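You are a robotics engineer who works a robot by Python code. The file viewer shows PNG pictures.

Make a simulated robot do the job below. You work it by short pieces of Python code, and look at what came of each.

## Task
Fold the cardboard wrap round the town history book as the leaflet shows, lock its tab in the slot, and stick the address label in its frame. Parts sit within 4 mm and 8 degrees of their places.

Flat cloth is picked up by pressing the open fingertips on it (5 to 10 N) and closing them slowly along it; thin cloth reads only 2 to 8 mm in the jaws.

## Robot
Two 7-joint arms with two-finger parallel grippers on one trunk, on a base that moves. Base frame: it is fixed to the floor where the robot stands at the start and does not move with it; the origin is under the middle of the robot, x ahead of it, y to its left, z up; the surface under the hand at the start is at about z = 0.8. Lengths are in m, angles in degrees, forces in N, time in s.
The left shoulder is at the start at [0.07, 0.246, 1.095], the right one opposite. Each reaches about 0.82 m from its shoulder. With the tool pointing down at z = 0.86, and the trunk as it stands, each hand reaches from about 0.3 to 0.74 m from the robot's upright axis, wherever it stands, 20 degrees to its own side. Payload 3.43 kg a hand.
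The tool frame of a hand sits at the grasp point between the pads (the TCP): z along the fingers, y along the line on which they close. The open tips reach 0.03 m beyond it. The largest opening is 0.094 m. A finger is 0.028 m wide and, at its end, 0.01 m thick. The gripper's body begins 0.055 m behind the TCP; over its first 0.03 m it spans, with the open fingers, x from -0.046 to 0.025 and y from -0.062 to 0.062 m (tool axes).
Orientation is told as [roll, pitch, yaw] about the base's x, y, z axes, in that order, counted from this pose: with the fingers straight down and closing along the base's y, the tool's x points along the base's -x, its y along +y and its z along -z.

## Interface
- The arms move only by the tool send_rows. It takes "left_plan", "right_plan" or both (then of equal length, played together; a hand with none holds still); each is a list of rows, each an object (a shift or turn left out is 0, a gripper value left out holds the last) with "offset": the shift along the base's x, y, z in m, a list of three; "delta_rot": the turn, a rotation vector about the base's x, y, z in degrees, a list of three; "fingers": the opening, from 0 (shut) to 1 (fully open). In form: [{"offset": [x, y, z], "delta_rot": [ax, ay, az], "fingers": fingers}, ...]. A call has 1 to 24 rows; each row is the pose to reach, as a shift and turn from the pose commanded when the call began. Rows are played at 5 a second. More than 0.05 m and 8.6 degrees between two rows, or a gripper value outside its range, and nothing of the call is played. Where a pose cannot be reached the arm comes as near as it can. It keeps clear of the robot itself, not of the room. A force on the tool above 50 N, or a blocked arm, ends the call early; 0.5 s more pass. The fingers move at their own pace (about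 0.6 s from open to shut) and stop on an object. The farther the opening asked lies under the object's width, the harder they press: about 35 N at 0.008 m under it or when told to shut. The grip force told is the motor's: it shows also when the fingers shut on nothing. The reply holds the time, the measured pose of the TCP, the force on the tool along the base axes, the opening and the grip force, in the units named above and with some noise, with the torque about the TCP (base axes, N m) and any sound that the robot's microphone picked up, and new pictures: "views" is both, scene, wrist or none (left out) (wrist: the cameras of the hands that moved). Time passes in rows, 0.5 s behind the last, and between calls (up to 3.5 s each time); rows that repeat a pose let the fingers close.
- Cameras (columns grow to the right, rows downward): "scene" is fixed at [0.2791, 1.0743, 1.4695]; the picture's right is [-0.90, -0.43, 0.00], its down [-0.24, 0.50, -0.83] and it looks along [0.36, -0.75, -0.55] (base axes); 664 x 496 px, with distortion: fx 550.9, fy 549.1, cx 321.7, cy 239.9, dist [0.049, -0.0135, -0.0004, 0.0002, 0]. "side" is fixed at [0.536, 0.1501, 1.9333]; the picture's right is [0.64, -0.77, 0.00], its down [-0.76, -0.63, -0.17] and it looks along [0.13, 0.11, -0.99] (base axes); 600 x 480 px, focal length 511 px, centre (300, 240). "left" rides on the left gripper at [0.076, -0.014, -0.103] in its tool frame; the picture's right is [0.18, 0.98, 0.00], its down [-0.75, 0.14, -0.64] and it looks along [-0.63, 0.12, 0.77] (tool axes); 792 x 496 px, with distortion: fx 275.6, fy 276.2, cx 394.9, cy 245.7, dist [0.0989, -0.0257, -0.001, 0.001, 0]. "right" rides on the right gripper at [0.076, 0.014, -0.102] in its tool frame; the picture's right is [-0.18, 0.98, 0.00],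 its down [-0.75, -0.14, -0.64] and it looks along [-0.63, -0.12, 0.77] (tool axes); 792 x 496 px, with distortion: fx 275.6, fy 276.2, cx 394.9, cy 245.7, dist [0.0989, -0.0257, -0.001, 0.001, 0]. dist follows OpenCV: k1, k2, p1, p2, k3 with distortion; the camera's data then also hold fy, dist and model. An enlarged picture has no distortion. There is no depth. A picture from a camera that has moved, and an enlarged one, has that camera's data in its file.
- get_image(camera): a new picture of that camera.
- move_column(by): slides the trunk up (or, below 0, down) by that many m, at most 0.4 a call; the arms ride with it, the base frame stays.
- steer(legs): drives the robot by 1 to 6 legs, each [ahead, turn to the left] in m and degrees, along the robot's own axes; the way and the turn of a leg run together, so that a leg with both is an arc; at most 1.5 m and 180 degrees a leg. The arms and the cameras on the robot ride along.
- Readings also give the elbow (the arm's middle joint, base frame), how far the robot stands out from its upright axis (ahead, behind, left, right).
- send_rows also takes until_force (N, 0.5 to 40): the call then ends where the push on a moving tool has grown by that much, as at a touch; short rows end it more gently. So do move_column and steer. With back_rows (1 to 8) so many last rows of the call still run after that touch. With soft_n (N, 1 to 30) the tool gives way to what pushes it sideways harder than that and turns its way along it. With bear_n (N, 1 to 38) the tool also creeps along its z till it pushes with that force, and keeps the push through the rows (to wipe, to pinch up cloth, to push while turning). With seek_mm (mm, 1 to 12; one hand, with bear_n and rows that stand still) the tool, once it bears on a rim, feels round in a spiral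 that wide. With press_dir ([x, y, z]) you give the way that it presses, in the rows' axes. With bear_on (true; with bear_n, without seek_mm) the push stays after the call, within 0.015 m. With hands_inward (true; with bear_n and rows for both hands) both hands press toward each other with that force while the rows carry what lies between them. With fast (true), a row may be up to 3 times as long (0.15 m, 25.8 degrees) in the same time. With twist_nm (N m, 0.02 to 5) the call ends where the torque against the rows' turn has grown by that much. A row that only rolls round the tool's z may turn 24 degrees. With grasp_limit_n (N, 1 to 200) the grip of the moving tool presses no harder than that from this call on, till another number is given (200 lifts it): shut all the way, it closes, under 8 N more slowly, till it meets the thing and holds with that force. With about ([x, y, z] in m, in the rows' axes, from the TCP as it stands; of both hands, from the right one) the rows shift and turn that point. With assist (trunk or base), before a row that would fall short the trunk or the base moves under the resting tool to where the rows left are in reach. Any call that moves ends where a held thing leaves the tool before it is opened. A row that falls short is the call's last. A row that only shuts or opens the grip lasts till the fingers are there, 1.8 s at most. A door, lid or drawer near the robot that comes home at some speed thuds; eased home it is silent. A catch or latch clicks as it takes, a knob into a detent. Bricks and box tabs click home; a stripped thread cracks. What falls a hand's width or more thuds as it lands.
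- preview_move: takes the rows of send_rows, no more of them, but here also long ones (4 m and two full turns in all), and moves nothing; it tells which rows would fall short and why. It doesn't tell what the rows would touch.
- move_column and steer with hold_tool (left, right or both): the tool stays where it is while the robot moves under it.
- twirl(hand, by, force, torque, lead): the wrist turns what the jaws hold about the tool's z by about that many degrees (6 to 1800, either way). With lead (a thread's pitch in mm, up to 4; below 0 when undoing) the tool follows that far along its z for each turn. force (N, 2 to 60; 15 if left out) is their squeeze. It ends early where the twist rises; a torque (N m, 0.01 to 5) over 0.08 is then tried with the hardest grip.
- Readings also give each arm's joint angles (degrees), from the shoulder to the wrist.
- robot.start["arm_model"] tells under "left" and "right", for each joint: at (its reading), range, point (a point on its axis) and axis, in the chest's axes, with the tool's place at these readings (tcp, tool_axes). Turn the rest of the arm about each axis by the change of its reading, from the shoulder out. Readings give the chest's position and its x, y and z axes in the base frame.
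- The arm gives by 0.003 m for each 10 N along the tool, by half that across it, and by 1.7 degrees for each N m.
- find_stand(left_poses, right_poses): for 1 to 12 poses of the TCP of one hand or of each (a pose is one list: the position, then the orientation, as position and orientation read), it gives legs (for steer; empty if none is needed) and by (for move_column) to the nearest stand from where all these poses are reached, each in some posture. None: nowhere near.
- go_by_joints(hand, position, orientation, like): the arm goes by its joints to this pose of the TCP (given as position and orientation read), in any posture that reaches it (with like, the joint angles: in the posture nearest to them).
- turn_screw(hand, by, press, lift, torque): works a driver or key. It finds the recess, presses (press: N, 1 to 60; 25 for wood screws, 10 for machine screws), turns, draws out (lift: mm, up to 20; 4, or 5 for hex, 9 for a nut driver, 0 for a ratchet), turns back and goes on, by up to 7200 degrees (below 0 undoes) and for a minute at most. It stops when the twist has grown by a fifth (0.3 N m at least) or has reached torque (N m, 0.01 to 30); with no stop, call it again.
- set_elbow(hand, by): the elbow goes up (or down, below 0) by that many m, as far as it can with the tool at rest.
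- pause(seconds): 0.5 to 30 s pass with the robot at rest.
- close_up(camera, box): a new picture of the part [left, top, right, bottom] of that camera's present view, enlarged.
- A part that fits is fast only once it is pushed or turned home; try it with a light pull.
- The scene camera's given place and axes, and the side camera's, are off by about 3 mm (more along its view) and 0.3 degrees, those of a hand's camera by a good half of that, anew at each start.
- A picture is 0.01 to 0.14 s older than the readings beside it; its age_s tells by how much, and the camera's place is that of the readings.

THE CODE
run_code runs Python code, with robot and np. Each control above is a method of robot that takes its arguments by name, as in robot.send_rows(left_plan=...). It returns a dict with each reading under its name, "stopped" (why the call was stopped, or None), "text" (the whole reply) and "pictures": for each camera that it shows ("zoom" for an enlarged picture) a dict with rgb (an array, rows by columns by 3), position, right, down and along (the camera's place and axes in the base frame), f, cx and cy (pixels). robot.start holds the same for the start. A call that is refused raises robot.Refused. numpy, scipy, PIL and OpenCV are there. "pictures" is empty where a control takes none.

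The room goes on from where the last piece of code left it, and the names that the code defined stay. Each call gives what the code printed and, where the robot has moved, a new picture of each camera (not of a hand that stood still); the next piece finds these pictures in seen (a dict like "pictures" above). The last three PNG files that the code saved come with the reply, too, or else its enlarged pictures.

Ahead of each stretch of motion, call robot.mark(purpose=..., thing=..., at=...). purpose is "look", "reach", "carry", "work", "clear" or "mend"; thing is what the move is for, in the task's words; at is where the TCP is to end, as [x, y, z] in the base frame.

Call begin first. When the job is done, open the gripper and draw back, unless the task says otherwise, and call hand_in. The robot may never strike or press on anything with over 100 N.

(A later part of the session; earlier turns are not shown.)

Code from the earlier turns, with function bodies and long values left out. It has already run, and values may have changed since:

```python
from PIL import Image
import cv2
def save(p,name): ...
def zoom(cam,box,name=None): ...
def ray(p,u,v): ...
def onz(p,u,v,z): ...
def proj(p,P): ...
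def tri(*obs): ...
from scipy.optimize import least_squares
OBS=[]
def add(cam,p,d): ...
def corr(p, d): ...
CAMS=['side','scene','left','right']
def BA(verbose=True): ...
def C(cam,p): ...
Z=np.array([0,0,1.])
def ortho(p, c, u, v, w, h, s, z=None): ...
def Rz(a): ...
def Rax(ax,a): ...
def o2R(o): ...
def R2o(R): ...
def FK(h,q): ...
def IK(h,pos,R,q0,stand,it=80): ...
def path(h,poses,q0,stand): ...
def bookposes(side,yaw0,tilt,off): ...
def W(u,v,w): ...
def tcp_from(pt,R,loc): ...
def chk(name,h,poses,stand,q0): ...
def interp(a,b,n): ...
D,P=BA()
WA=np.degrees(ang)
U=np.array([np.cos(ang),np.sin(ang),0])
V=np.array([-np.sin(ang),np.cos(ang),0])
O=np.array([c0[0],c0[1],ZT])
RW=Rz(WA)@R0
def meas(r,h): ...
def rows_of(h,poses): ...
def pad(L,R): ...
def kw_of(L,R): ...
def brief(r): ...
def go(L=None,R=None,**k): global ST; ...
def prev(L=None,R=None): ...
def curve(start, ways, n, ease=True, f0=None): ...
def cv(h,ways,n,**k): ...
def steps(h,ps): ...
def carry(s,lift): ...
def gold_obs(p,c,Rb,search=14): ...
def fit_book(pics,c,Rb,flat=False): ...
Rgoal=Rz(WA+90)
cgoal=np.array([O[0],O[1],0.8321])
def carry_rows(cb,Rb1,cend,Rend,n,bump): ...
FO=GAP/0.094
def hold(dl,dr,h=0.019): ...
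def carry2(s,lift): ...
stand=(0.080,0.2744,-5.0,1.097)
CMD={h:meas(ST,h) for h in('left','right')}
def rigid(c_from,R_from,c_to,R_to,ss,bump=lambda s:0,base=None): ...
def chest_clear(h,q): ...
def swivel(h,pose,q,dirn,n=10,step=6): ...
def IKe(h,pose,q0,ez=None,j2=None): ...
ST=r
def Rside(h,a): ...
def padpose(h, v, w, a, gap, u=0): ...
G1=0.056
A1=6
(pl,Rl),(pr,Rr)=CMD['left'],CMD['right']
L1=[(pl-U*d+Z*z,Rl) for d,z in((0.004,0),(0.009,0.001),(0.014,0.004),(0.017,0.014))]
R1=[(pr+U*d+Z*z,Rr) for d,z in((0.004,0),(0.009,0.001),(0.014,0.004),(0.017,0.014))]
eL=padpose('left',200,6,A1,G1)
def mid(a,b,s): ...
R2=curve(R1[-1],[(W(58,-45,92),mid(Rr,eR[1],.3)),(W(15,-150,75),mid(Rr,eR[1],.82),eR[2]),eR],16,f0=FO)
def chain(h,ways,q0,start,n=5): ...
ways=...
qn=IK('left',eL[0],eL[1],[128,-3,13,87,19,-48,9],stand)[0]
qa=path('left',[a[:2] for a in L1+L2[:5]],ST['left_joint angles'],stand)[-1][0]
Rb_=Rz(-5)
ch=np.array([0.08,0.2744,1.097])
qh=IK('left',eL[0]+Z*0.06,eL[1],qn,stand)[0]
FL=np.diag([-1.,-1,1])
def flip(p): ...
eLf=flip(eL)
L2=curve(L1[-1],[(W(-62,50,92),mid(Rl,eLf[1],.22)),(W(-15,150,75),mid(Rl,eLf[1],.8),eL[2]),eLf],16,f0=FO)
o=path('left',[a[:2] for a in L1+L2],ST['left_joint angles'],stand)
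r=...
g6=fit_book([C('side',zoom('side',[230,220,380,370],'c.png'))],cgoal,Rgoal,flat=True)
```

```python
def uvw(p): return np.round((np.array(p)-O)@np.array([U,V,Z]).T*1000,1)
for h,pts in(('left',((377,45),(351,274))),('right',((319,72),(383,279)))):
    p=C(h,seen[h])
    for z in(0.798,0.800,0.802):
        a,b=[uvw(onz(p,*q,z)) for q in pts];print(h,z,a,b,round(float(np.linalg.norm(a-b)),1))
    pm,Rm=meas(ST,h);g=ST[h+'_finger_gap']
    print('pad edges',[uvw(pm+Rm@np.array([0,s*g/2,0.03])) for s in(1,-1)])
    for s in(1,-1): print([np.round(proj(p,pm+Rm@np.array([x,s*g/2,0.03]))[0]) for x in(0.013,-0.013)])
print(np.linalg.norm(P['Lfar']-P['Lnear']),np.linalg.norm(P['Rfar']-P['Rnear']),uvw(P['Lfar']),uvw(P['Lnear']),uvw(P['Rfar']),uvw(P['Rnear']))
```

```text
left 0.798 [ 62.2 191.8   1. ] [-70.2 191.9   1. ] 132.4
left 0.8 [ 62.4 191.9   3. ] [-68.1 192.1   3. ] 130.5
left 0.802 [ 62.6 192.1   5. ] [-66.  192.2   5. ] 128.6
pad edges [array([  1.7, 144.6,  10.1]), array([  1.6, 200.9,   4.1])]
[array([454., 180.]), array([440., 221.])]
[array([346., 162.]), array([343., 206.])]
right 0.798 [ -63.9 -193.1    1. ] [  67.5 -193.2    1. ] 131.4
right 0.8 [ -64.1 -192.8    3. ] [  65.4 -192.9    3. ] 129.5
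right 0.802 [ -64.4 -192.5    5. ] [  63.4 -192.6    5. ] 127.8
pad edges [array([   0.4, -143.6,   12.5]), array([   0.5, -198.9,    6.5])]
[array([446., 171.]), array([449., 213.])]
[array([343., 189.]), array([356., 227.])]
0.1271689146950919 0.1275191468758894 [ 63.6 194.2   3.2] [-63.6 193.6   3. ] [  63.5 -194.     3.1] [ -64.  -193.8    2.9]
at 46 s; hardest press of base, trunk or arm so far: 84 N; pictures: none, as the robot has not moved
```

```python
def resync(*hs):
    for h in hs or ('left','right'): CMD[h]=meas(ST,h)
resync()
def PP(h,*a,**k):
    p=padpose(h,*a,**k);return flip(p) if h=='left' else p
def padedge(h):
    pm,Rm=meas(ST,h);g=ST[h+'_finger_gap'];sg=1 if h=='left' else -1
    c=[uvw(pm+Rm@np.array([0,s*g/2,0.03])) for s in(1,-1)];return max(c,key=lambda x:sg*x[1])
L=[PP('left',v,w,A1,G1) for v,w in((199,3.2),(198,2.3),(198,2.3),(198,2.3),(198,2.3))]
R=[PP('right',v,w,A1,G1) for v,w in((198.5,4),(198,2.3),(198,2.3),(198,2.3),(198,2.3))]
robot.mark(purpose='reach',thing='side flaps of the cardboard wrap',at=L[-1][0].tolist())
r=go(L,R);print(padedge('left'),padedge('right'))
```

```text
t 47.4 stopped None
left [0.6289 0.3629 0.8343] [5.6, 0.2, 166.7] err mm [-1.1  1.2  2.2] deg 0.5 F [-0.7, 0.6, 1.7] M [0.07, 0.05, 0.01] gap 0.0567 0.2 q [107.3, 30.5, 54.8, 89.5, 91.5, 71.8, 20.3]
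right [0.5489 0.0234 0.8342] [5.2, -0.3, -13.2] err mm [-0.9 -1.2  2.1] deg 0.9 F [0.2, -3.5, 6.4] M [-0.29, 0.19, 0.06] gap 0.056 0.9 q [100.5, 52.6, 65.7, 106.1, -62.4, -80.8, 82.0]
  > left joints allow a turn about the tool's z of: [190.0, -150.0]
  > right joints allow a turn about the tool's z of: [180.0, -260.0]
  > hardest press of base, trunk or arm so far: 84 N
  > stops so far: 1
[ -1.3 199.5   4.7] [  -0.4 -199.8    4.8]
at 47 s; hardest press of base, trunk or arm so far: 84 N; pictures: scene, left, side
```

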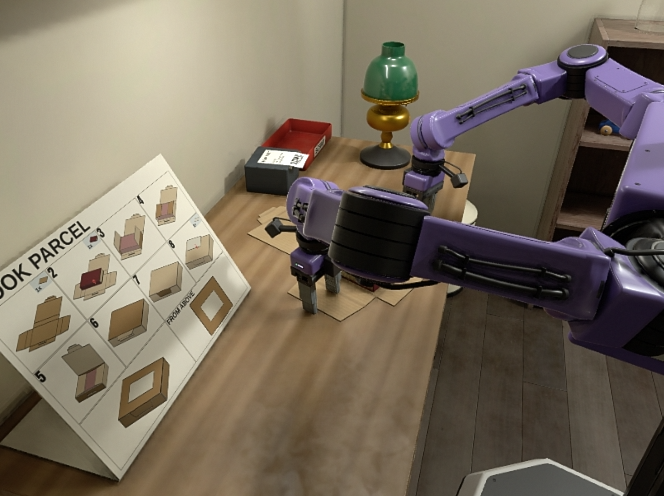

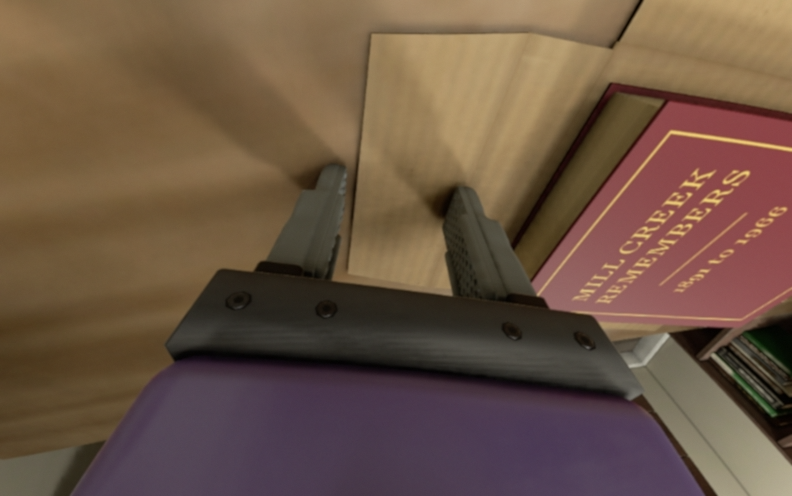

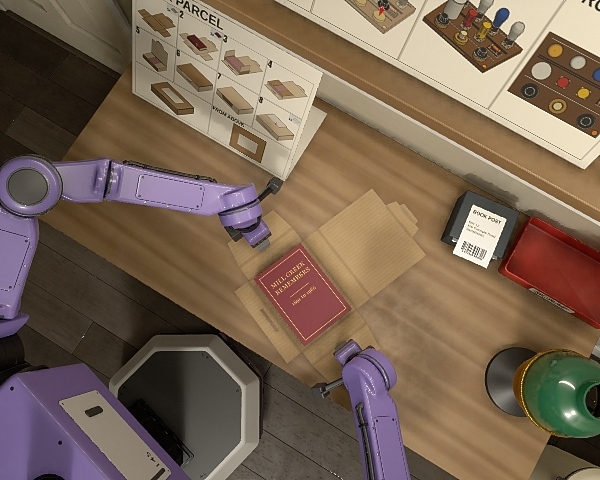

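```python
ZFIX=0.803
def BA2():
    names=sorted({o[2] for o in OBS})
    x0=np.r_[np.concatenate([D[c] for c in CAMS]),0.803,0.832,np.ravel([P[n] for n in names])]
    def res(x):
        r=[];Dd={c:x[6*i:6*i+6] for i,c in enumerate(CAMS)};Pp={n:x[26+3*i:29+3*i] for i,n in enumerate(names)}
        for c,p,n,u,v in OBS: r+=list((proj(corr(p,Dd[c]),Pp[n])[0]-[u,v])/(1.0 if c in('side','scene') else 1.5))
        for c in CAMS: r+=list(Dd[c]/((1 if c in('side','scene') else 0.55)*np.array([.003,.003,.005,.0052,.0052,.0052])))
        for n in names: r.append((Pp[n][2]-x[25])/0.0003 if n[0] in 'bg' and not n.startswith('base') else (Pp[n][2]-x[24])/0.0004)
        r.append((x[24]-ZFIX)/0.0001)
        return np.array(r)
    s=least_squares(res,x0,x_scale=0.001,loss='soft_l1');x=s.x
    return {c:x[6*i:6*i+6] for i,c in enumerate(CAMS)},{n:x[26+3*i:29+3*i] for i,n in enumerate(names)},x[24:26]
D,P,zz=BA2()
for c in CAMS: print(c,D[c][:3]*1000,np.degrees(D[c][3:]))
c0=np.mean([P[k] for k in('baseFL','baseFR','baseBL','baseBR','Lfar','Lnear','Rfar','Rnear')],0)
ZT=0.800;O=np.array([c0[0],c0[1],ZT]);print(zz,c0,[uvw(P[k]) for k in('Lfar','Lnear','Rfar','Rnear','frontL','frontR','lidL','lidR','tonL')])
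L=[PP('left',v,w,A1,G1) for v,w in((196,0),(193.5,0.2),(191.8,0.3),(190.8,0.3),(190.8,0.3),(190.8,0.3),(190.8,0.3))]
R=[PP('right',v,w,A1,G1) for v,w in((196,0.7),(193.5,1.0),(191.8,1.0),(190.8,1.0),(190.8,1.0),(190.8,1.0),(190.8,1.0))]
robot.mark(purpose='work',thing='side flaps of the cardboard wrap',at=L[-1][0].tolist())
r=go(L,R,views='wrist');print(padedge('left'),padedge('right'))
```

```text
side [-0.9612  0.7187 -0.127 ] [ 0.0311 -0.1522  0.2893]
scene [-1.9354  0.7688 -5.0858] [ 0.0612 -0.1563 -0.2219]
left [-0.5591  1.8089 -1.3626] [-0.1188 -0.0566  0.2487]
right [-1.454   0.5181 -7.0655] [-0.0151 -0.1095  0.0407]
[0.803  0.8311] [0.5893 0.1934 0.803 ] [array([ 63.5, 194.1,   3. ]), array([-63.6, 193.4,   3. ]), array([  63.6, -193.9,    3. ]), array([ -63.8, -193.7,    2.9]), array([-115.2,   96.7,    3.1]), array([-114.8,  -96.8,    2.9]), array([272.9,  96.9,   3. ]), array([273.3, -96. ,   3. ]), array([310.7,  24.4,   3. ])]
t 48.9 stopped None
left [0.6276 0.3555 0.8332] [5.5, 0.1, 166.8] err mm [-0.2  0.6  0.1] deg 0.5 F [0.7, 2.3, 0.0] M [0.13, -0.05, -0.01] gap 0.0568 1.8 q [107.0, 29.7, 54.9, 89.5, 91.3, 71.4, 21.3]
right [0.5508 0.0296 0.834 ] [5.2, -0.2, -13.2] err mm [-0.1 -2.2  0.2] deg 0.8 F [-2.4, -4.8, 3.2] M [-0.25, 0.14, -0.02] gap 0.0564 2.9 q [98.7, 52.0, 67.5, 105.8, -63.1, -81.5, 83.2]
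  > left joints allow a turn about the tool's z of: [190.0, -150.0]
  > right joints allow a turn about the tool's z of: [180.0, -260.0]
  > hardest press of base, trunk or arm so far: 84 N
  > stops so far: 1
[ -0.3 192.    0.6] [   0.6 -193.6    1.6]
at 49 s; hardest press of base, trunk or arm so far: 84 N; pictures: scene, right, left, side
```

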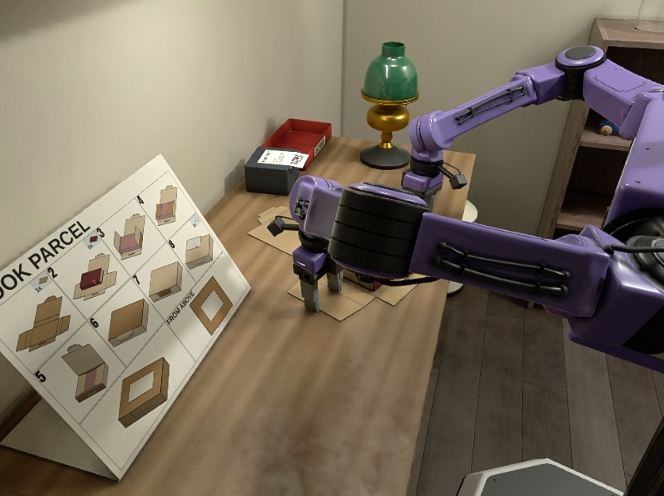

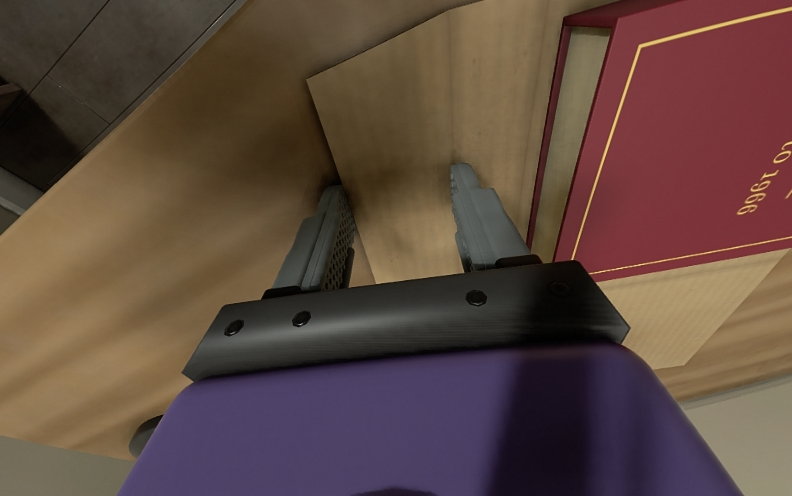

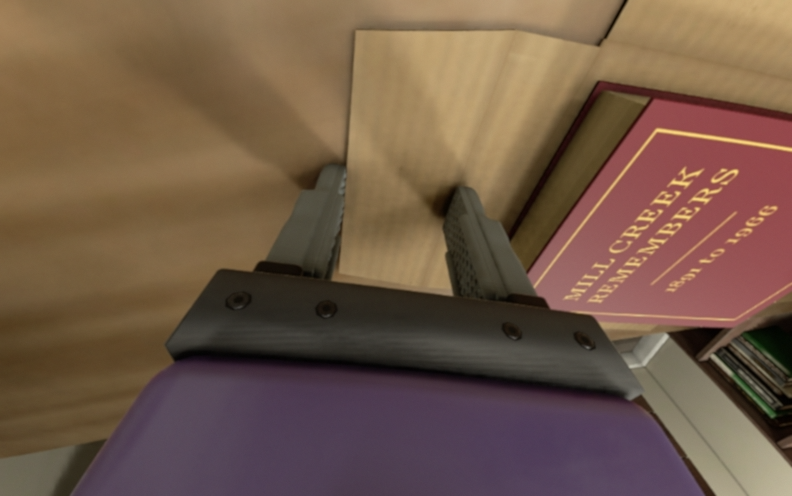

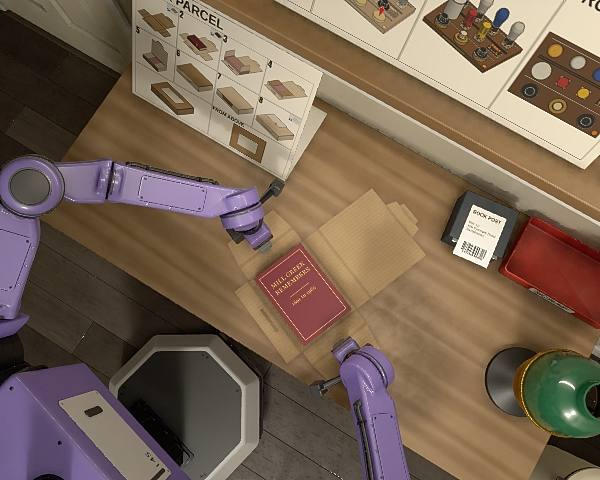

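```python
def arc(h,phis,rad,a0,a1,w0=0.8):
    return [PP(h,133.8+rad*np.cos(np.radians(f)),w0+rad*np.sin(np.radians(f)),a0+(a1-a0)*f/phis[-1],G1) for f in phis]
ph=[0.5,2.5,6,11,17,23,29,35,40,44,45]
L=arc('left',ph,56.3,6,14);R=arc('right',ph,56.5,6,14,w0=1.2)
robot.mark(purpose='work',thing='side flaps of the cardboard wrap',at=L[-1][0].tolist())
r=go(L,R);print(padedge('left'),padedge('right'))
zoom('scene',[270,240,390,335],'a.png')
```

```text
t 51.5 stopped None
left [0.6238 0.3427 0.8768] [13.7, 0.1, 166.6] err mm [-1.1 -0.2  0.3] deg 0.3 F [0.8, -0.3, -0.6] M [-0.01, 0.01, -0.01] gap 0.0562 0.1 q [108.4, 33.9, 59.8, 90.9, 96.9, 73.0, 16.9]
right [0.5545 0.0439 0.8757] [13.6, -0.1, -13.4] err mm [ 0.8  0.2 -1.3] deg 0.4 F [0.1, 0.0, 0.7] M [0.01, 0.04, -0.02] gap 0.0559 0.0 q [101.6, 55.5, 70.4, 107.8, -56.9, -78.8, 79.2]
  > left joints allow a turn about the tool's z of: [180.0, -160.0]
  > right joints allow a turn about the tool's z of: [180.0, -260.0]
  > hardest press of base, trunk or arm so far: 84 N
  > stops so far: 1
[ -1.  173.5  41. ] [   0.8 -173.6   40. ]
at 51 s; hardest press of base, trunk or arm so far: 84 N; pictures: scene, right, left, side, a.png
```

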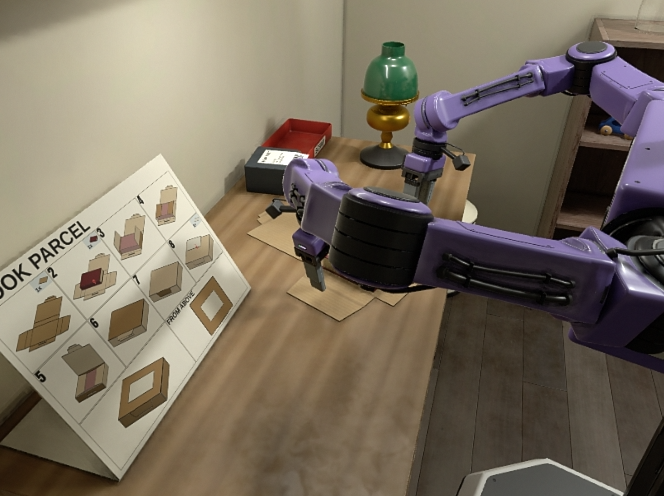

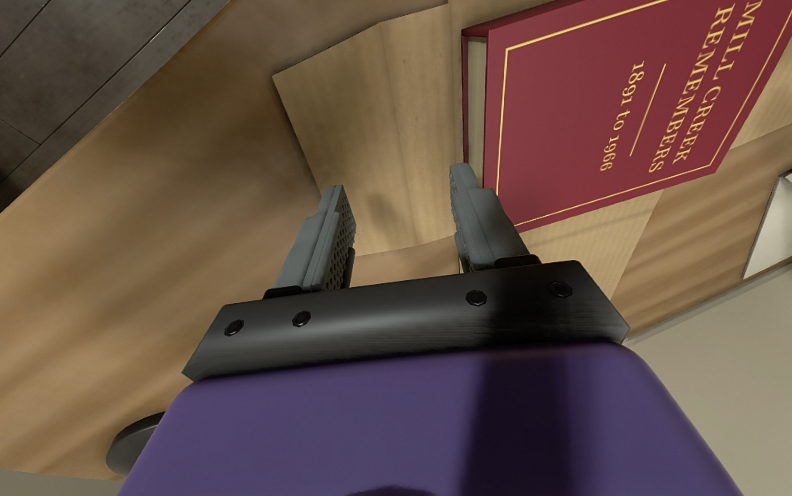

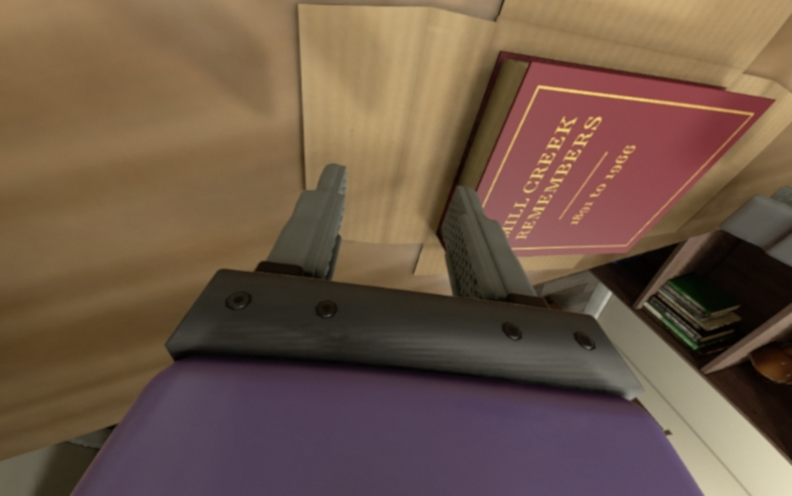

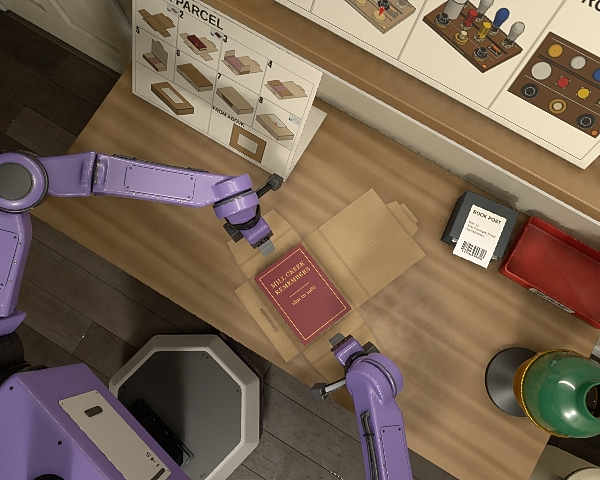

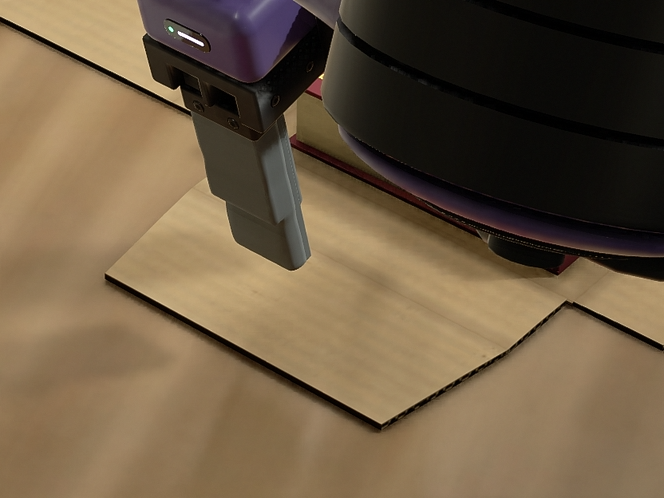

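```python
def overlay(p,segs,name,sc=1,col=(0,255,0)):
    im=cv2.resize(p['rgb'],None,fx=sc,fy=sc,interpolation=cv2.INTER_CUBIC)
    for s in segs:
        for q in proj(p,np.array(s)):
            if np.all(np.abs(q)<5000): cv2.circle(im,(int(round((q[0]+.5)*sc-.5)),int(round((q[1]+.5)*sc-.5))),2,col,-1)
    Image.fromarray(im).save(name)
pts=[[P[k] for k in P if not(k[0] in 'bg' and not k.startswith('base'))]]
overlay(C('scene',zoom('scene',[270,255,370,330])),pts,'a.png',2)
overlay(C('side',zoom('side',[215,175,435,395])),pts,'b.png',2)
overlay(C('right',seen['right']),pts,'c.png',2)
```

```text
at 51 s; hardest press of base, trunk or arm so far: 84 N; pictures: a.png, b.png, c.png
```

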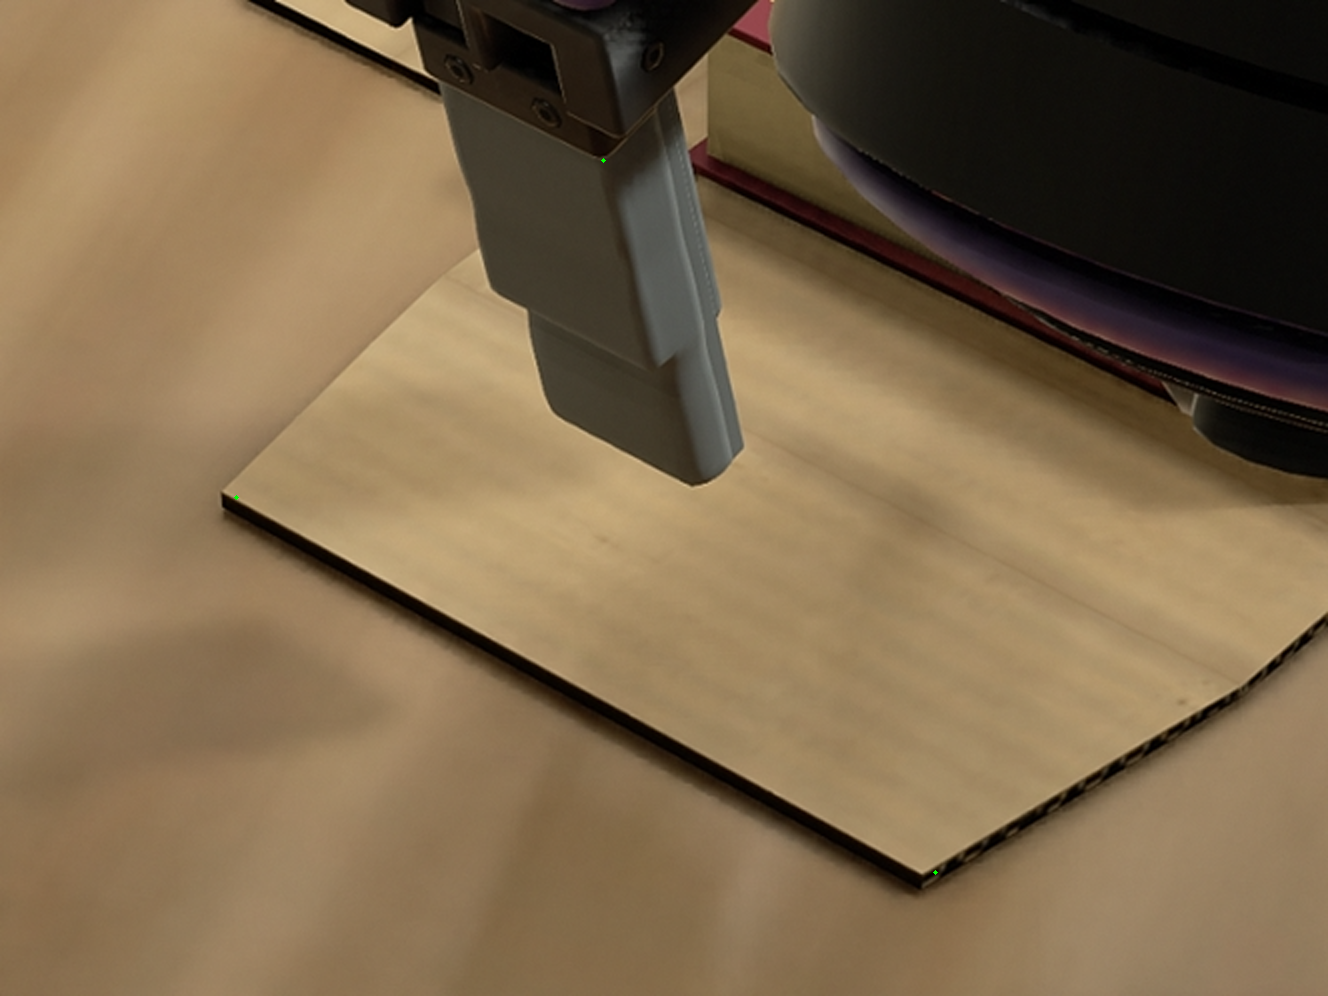

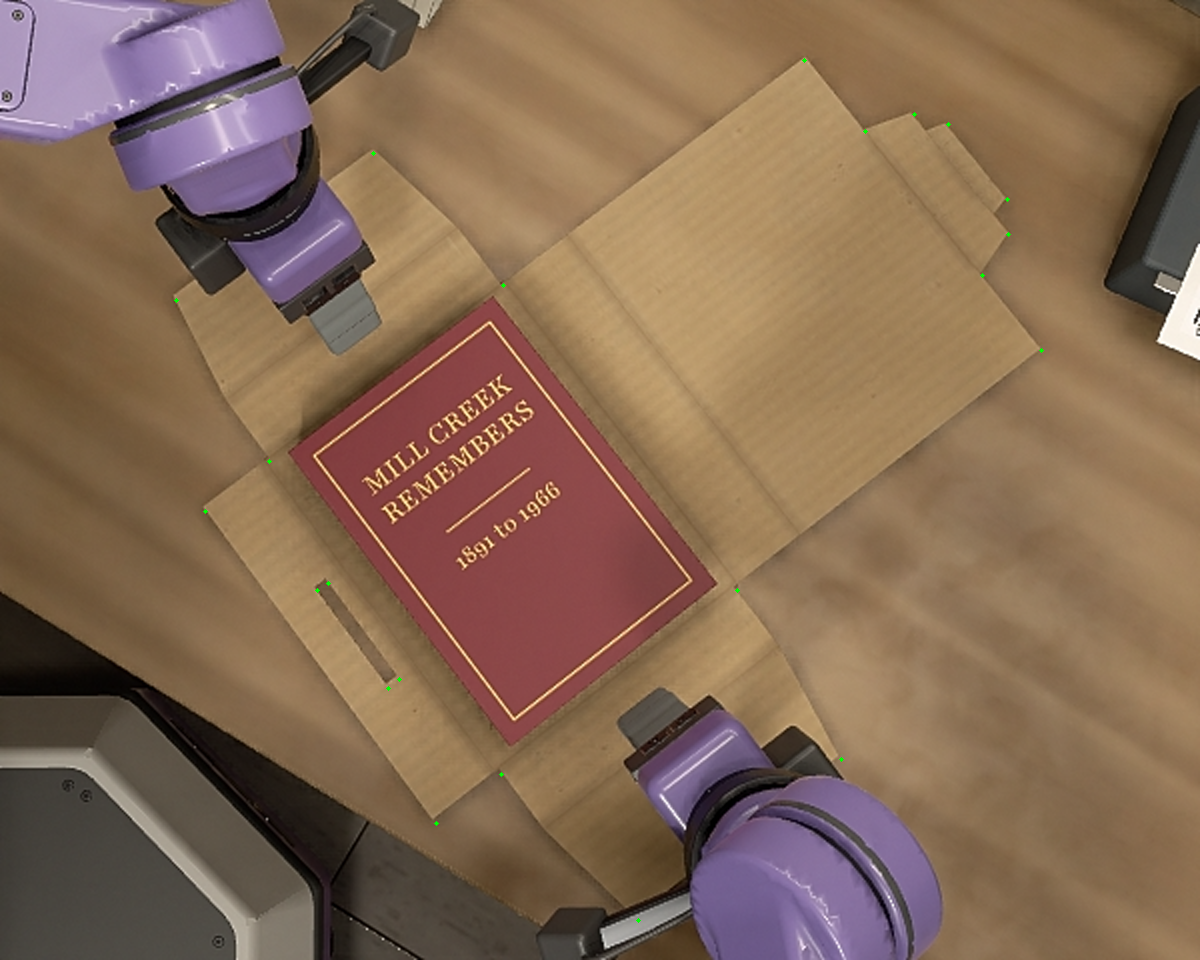

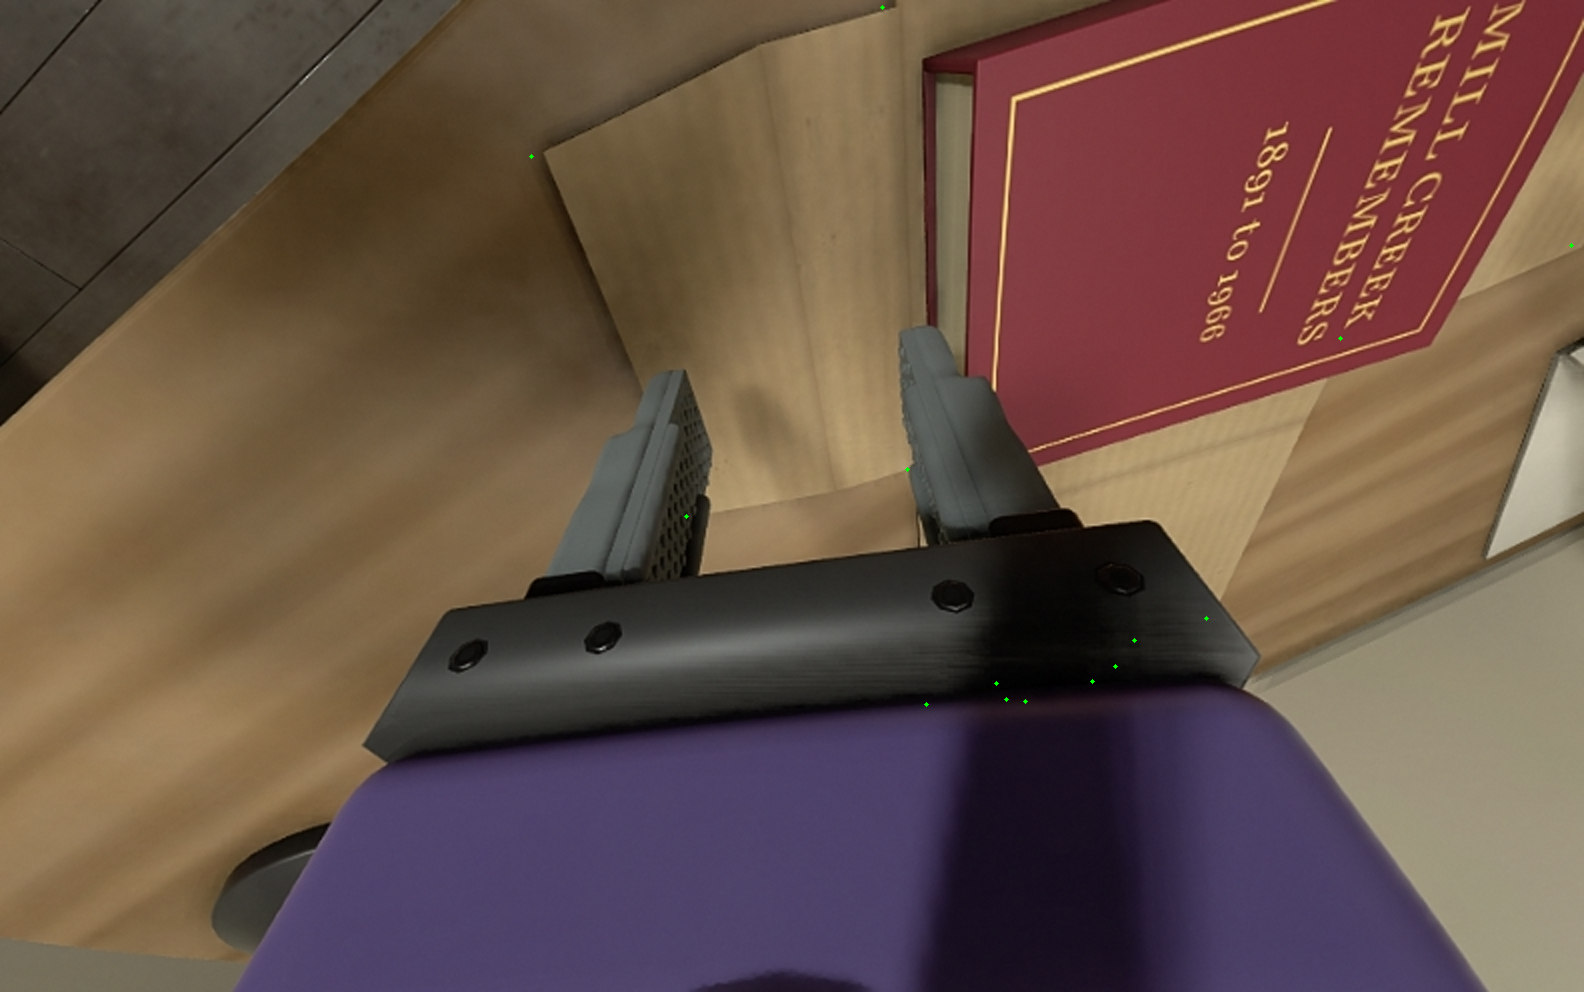

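```python
O=O+V*0.0013
G1=0.072;A1=5
L=cv('left',[PP('left',194,20,9,G1),PP('left',199,5,A1,G1)],5)+[PP('left',v,w,A1,G1) for v,w in((198,0.5),(196,-0.7),(193,-0.7),(190,-0.7),(188.5,-0.5),(188.5,-0.5),(188.5,-0.5),(188.5,-0.5))]
R=cv('right',[PP('right',194,20,9,G1),PP('right',199,5,A1,G1)],5)+[PP('right',v,w,A1,G1) for v,w in((198,1),(196,0),(193,0),(190,0),(188.5,0.3),(188.5,0.3),(188.5,0.3),(188.5,0.3))]
robot.mark(purpose='mend',thing='side flaps of the cardboard wrap',at=L[-1][0].tolist())
r=go(L,R);print(padedge('left'),padedge('right'))
zoom('scene',[280,265,360,325],'a.png');zoom('right',[280,130,440,280],'b.png');zoom('left',[270,120,430,280],'c.png')
```

```text
t 54.1 stopped None
left [0.625  0.3495 0.8325] [4.3, 0.2, 166.7] err mm [-0.6  3.8 -0. ] deg 0.7 F [1.4, 8.5, -0.2] M [0.26, -0.03, 0.0] gap 0.0733 4.3 q [107.0, 28.1, 54.9, 89.3, 90.4, 72.1, 22.7]
right [0.5517 0.0405 0.8341] [3.9, -0.2, -13.3] err mm [-2.  -3.1  0.8] deg 1.1 F [-4.9, -9.9, 5.2] M [-0.51, 0.23, -0.03] gap 0.0732 4.8 q [99.0, 49.2, 67.0, 105.0, -63.0, -82.3, 85.8]
  > left joints allow a turn about the tool's z of: [190.0, -150.0]
  > right joints allow a turn about the tool's z of: [170.0, -260.0]
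  > hardest press of base, trunk or arm so far: 84 N
  > stops so far: 1
[ -1.4 193.2  -0.2] [  -1.1 -193.2    1.7]
at 54 s; hardest press of base, trunk or arm so far: 84 N; pictures: scene, right, left, side, a.png, b.png, c.png
```

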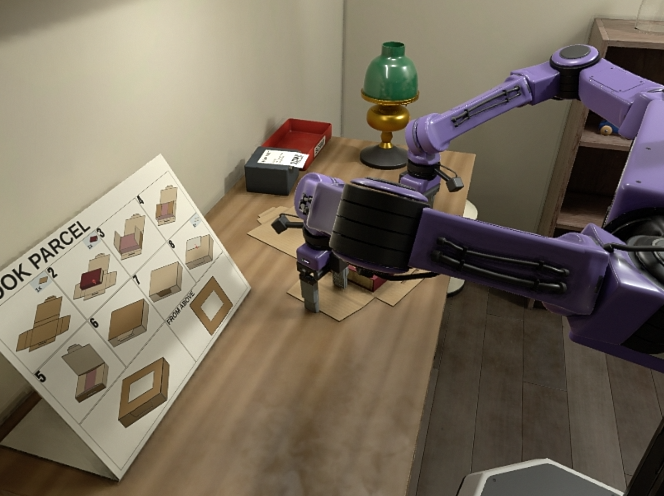

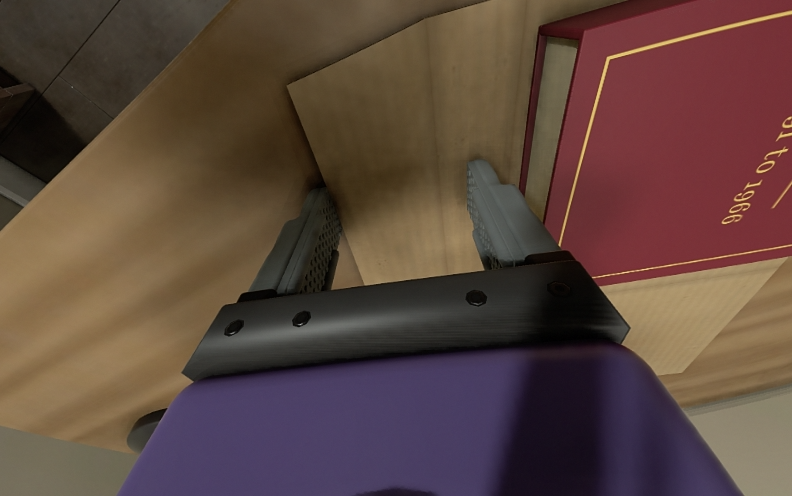

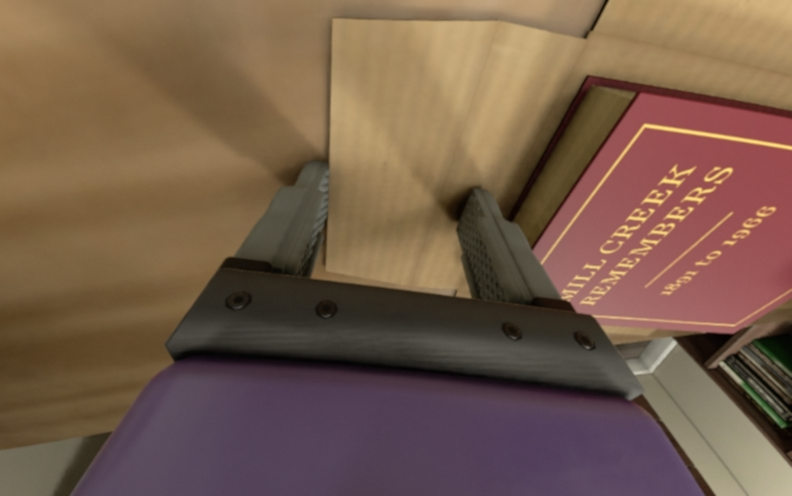

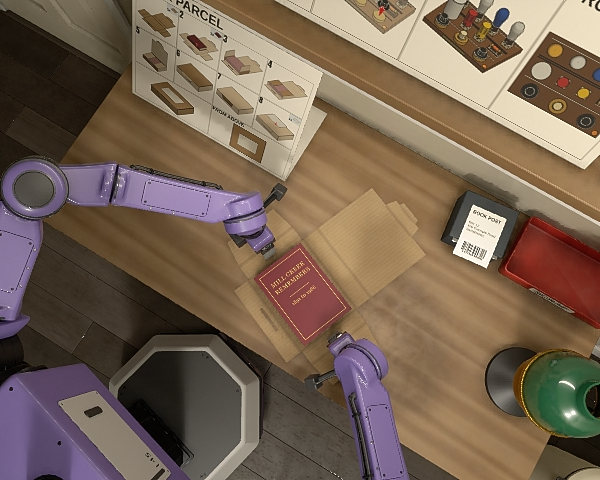

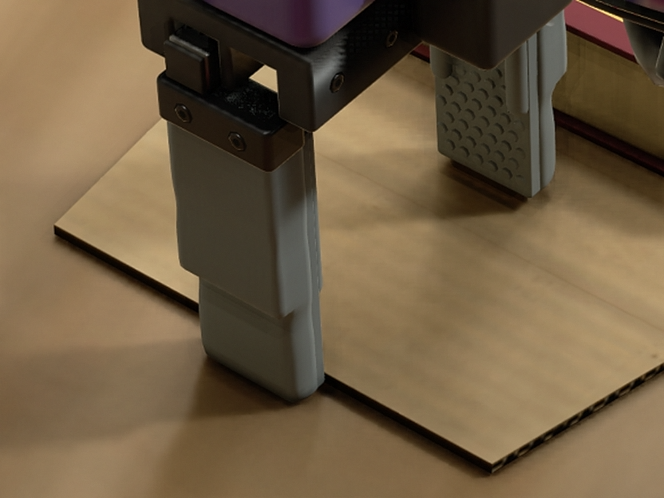

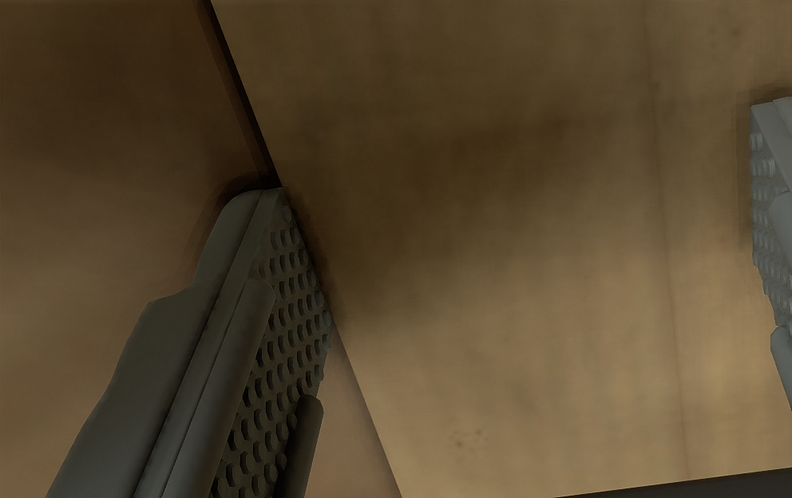

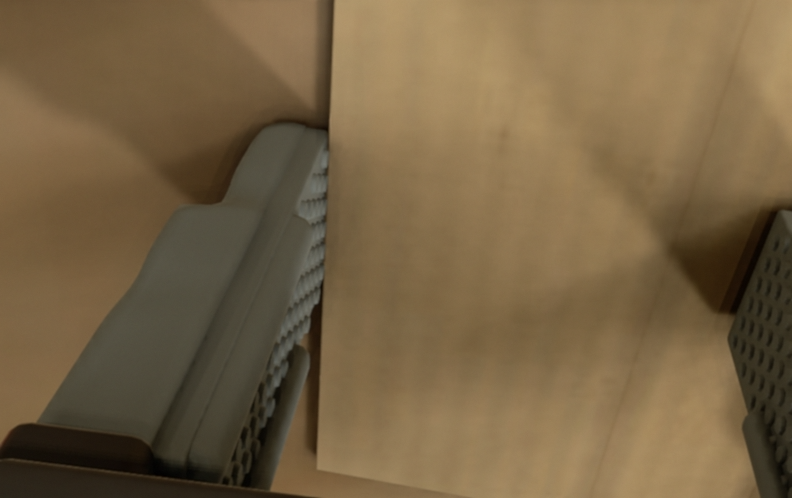

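```python
L=[PP('left',v,w,A1,G1) for v,w in((188.5,0.5),(188.4,2.5),(188.3,4.5),(188.2,6),(188.2,6),(188.2,6),(188.2,6))]
R=[PP('right',v,w,A1,G1) for v,w in((188.5,2),(188.4,4),(188.3,6),(188.2,8),(188.2,8),(188.2,8),(188.2,8))]
robot.mark(purpose='work',thing='side flaps of the cardboard wrap',at=L[-1][0].tolist())
r=go(L,R);print(padedge('left'),padedge('right'))
zoom('scene',[280,265,360,325],'a.png');zoom('right',[280,130,440,280],'b.png');zoom('left',[270,120,430,280],'c.png')
```

```text
t 55.6 stopped None
left [0.6252 0.349  0.8385] [4.1, 0.2, 166.7] err mm [-0.3  3.6 -0.5] deg 0.9 F [2.1, 10.6, 0.3] M [0.34, -0.09, 0.02] gap 0.0737 5.5 q [107.7, 28.1, 55.1, 89.5, 90.5, 72.8, 22.6]
right [0.5538 0.0404 0.8388] [4.1, -0.1, -13.4] err mm [ 0.  -3.5 -2.2] deg 0.9 F [-1.8, -9.1, 0.3] M [-0.28, 0.11, 0.03] gap 0.0731 3.8 q [99.8, 49.5, 67.1, 105.4, -62.2, -82.6, 85.7]
  > left joints allow a turn about the tool's z of: [190.0, -150.0]
  > right joints allow a turn about the tool's z of: [170.0, -260.0]
  > hardest press of base, trunk or arm so far: 84 N
  > stops so far: 1
[ -1.1 193.    5.9] [   0.9 -192.6    6.3]
at 56 s; hardest press of base, trunk or arm so far: 84 N; pictures: scene, right, left, side, a.png, b.png, c.png
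```

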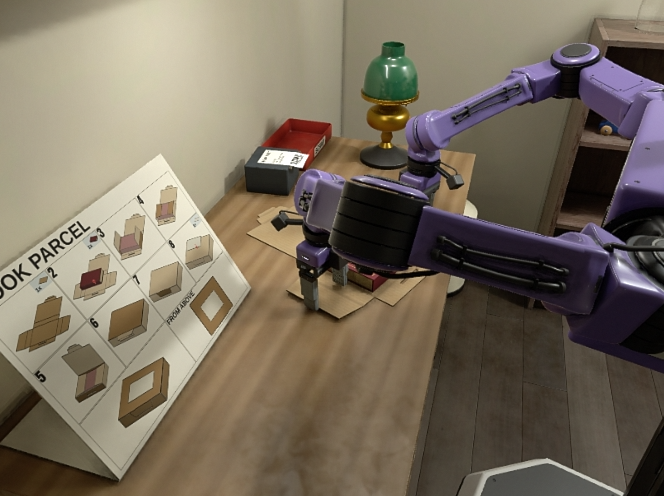

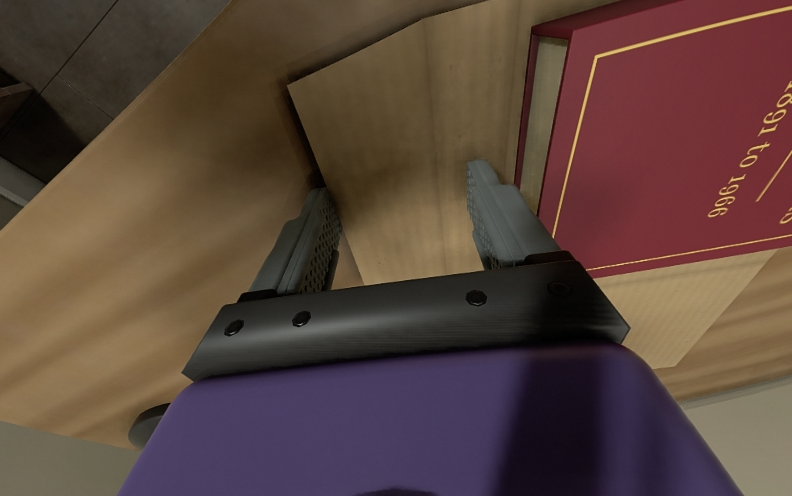

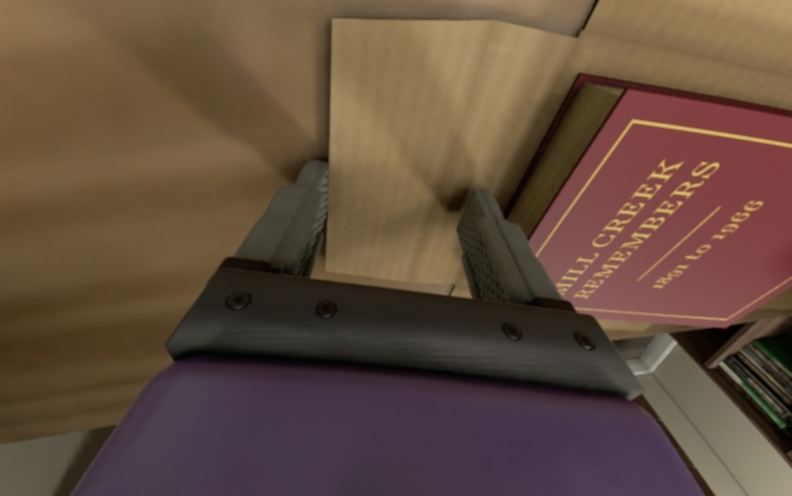

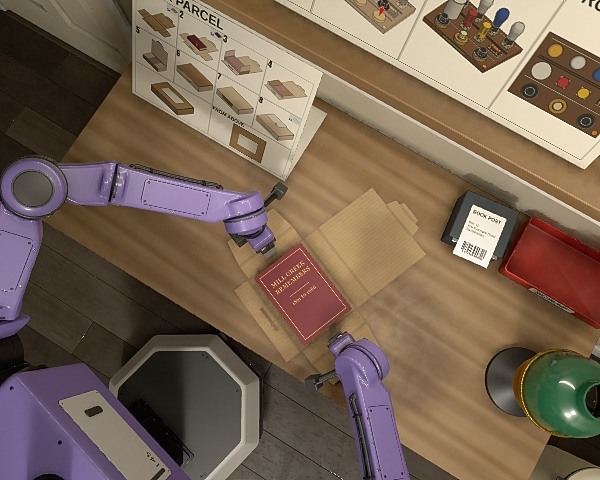

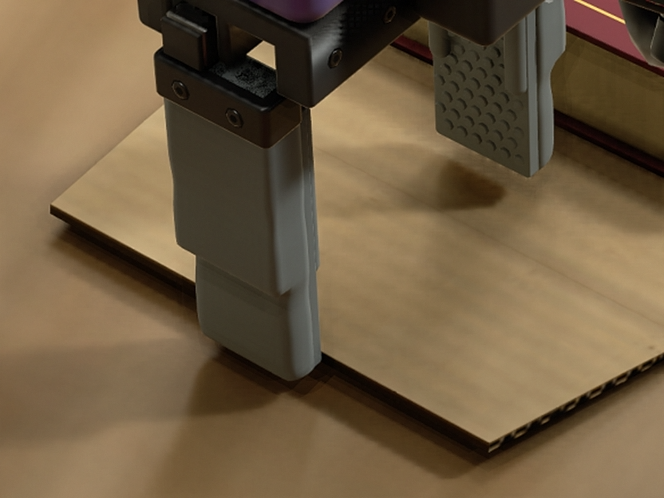

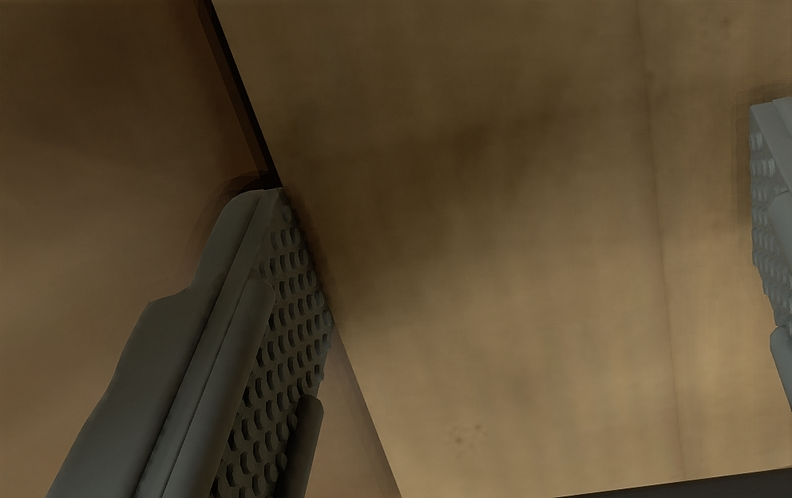

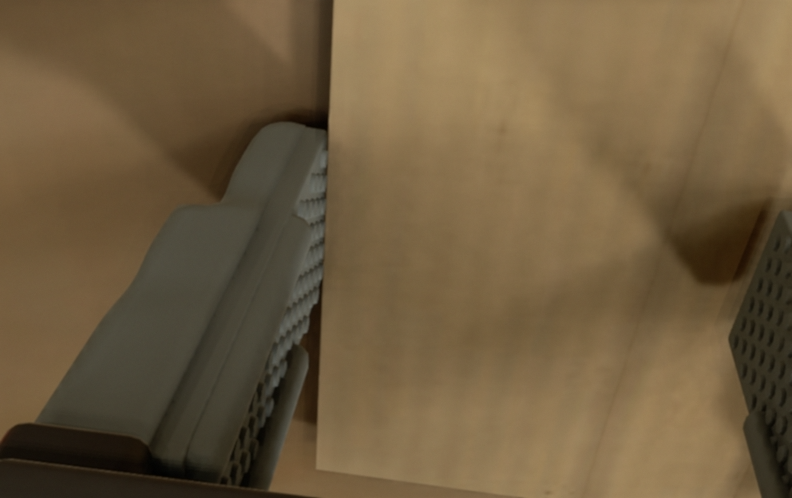

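```python
def arc(h,phis,rad,w0,a=A1):
    return [PP(h,133.8+rad*np.cos(np.radians(f)),w0+rad*np.sin(np.radians(f)),a,G1) for f in phis]
ph=[9,13,17,21,25,25,25,25]
L=arc('left',ph,54.5,0.3);R=arc('right',ph,54.5,1.5)
robot.mark(purpose='work',thing='side flaps of the cardboard wrap',at=L[-1][0].tolist())
r=go(L,R);print(padedge('left'),padedge('right'))
for h,sg in(('left',1),('right',-1)):
    e=padedge(h);f=np.arctan2(e[2]-1,abs(e[1])-133.8);F=np.array(r[h+'_ft_force']);Fv=sg*F@V
    print(h,np.degrees(f),'N',Fv*np.cos(f)+F[2]*np.sin(f),'Ft',Fv*np.sin(f)-F[2]*np.cos(f))
zoom('scene',[270,245,370,325],'a.png')
```

```text
t 57.3 stopped None
left [0.6234 0.3441 0.8567] [3.8, 0.2, 166.7] err mm [-0.9  3.6  0.3] deg 1.2 F [2.0, 13.4, 2.3] M [0.51, -0.17, -0.01] gap 0.0742 6.7 q [109.6, 27.9, 55.6, 89.8, 91.0, 74.9, 22.2]
right [0.5528 0.0436 0.8558] [3.7, -0.2, -13.6] err mm [-2.1 -5.1 -1.8] deg 1.3 F [-5.0, -13.5, 2.1] M [-0.52, 0.21, -0.03] gap 0.0734 6.8 q [102.1, 48.9, 67.1, 105.5, -59.8, -84.6, 86.9]
  > left joints allow a turn about the tool's z of: [190.0, -150.0]
  > right joints allow a turn about the tool's z of: [170.0, -270.0]
  > hardest press of base, trunk or arm so far: 84 N
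  > stops so far: 1
[ -1.7 188.3  24.3] [  -0.9 -190.1   23.5]
left 23.14781890131651 N 13.31645722481024 Ft 3.1917144053439115
right 21.78386100925488 N 14.049471632917419 Ft 3.3533054555545467
at 57 s; hardest press of base, trunk or arm so far: 84 N; pictures: scene, right, left, side, a.png
```

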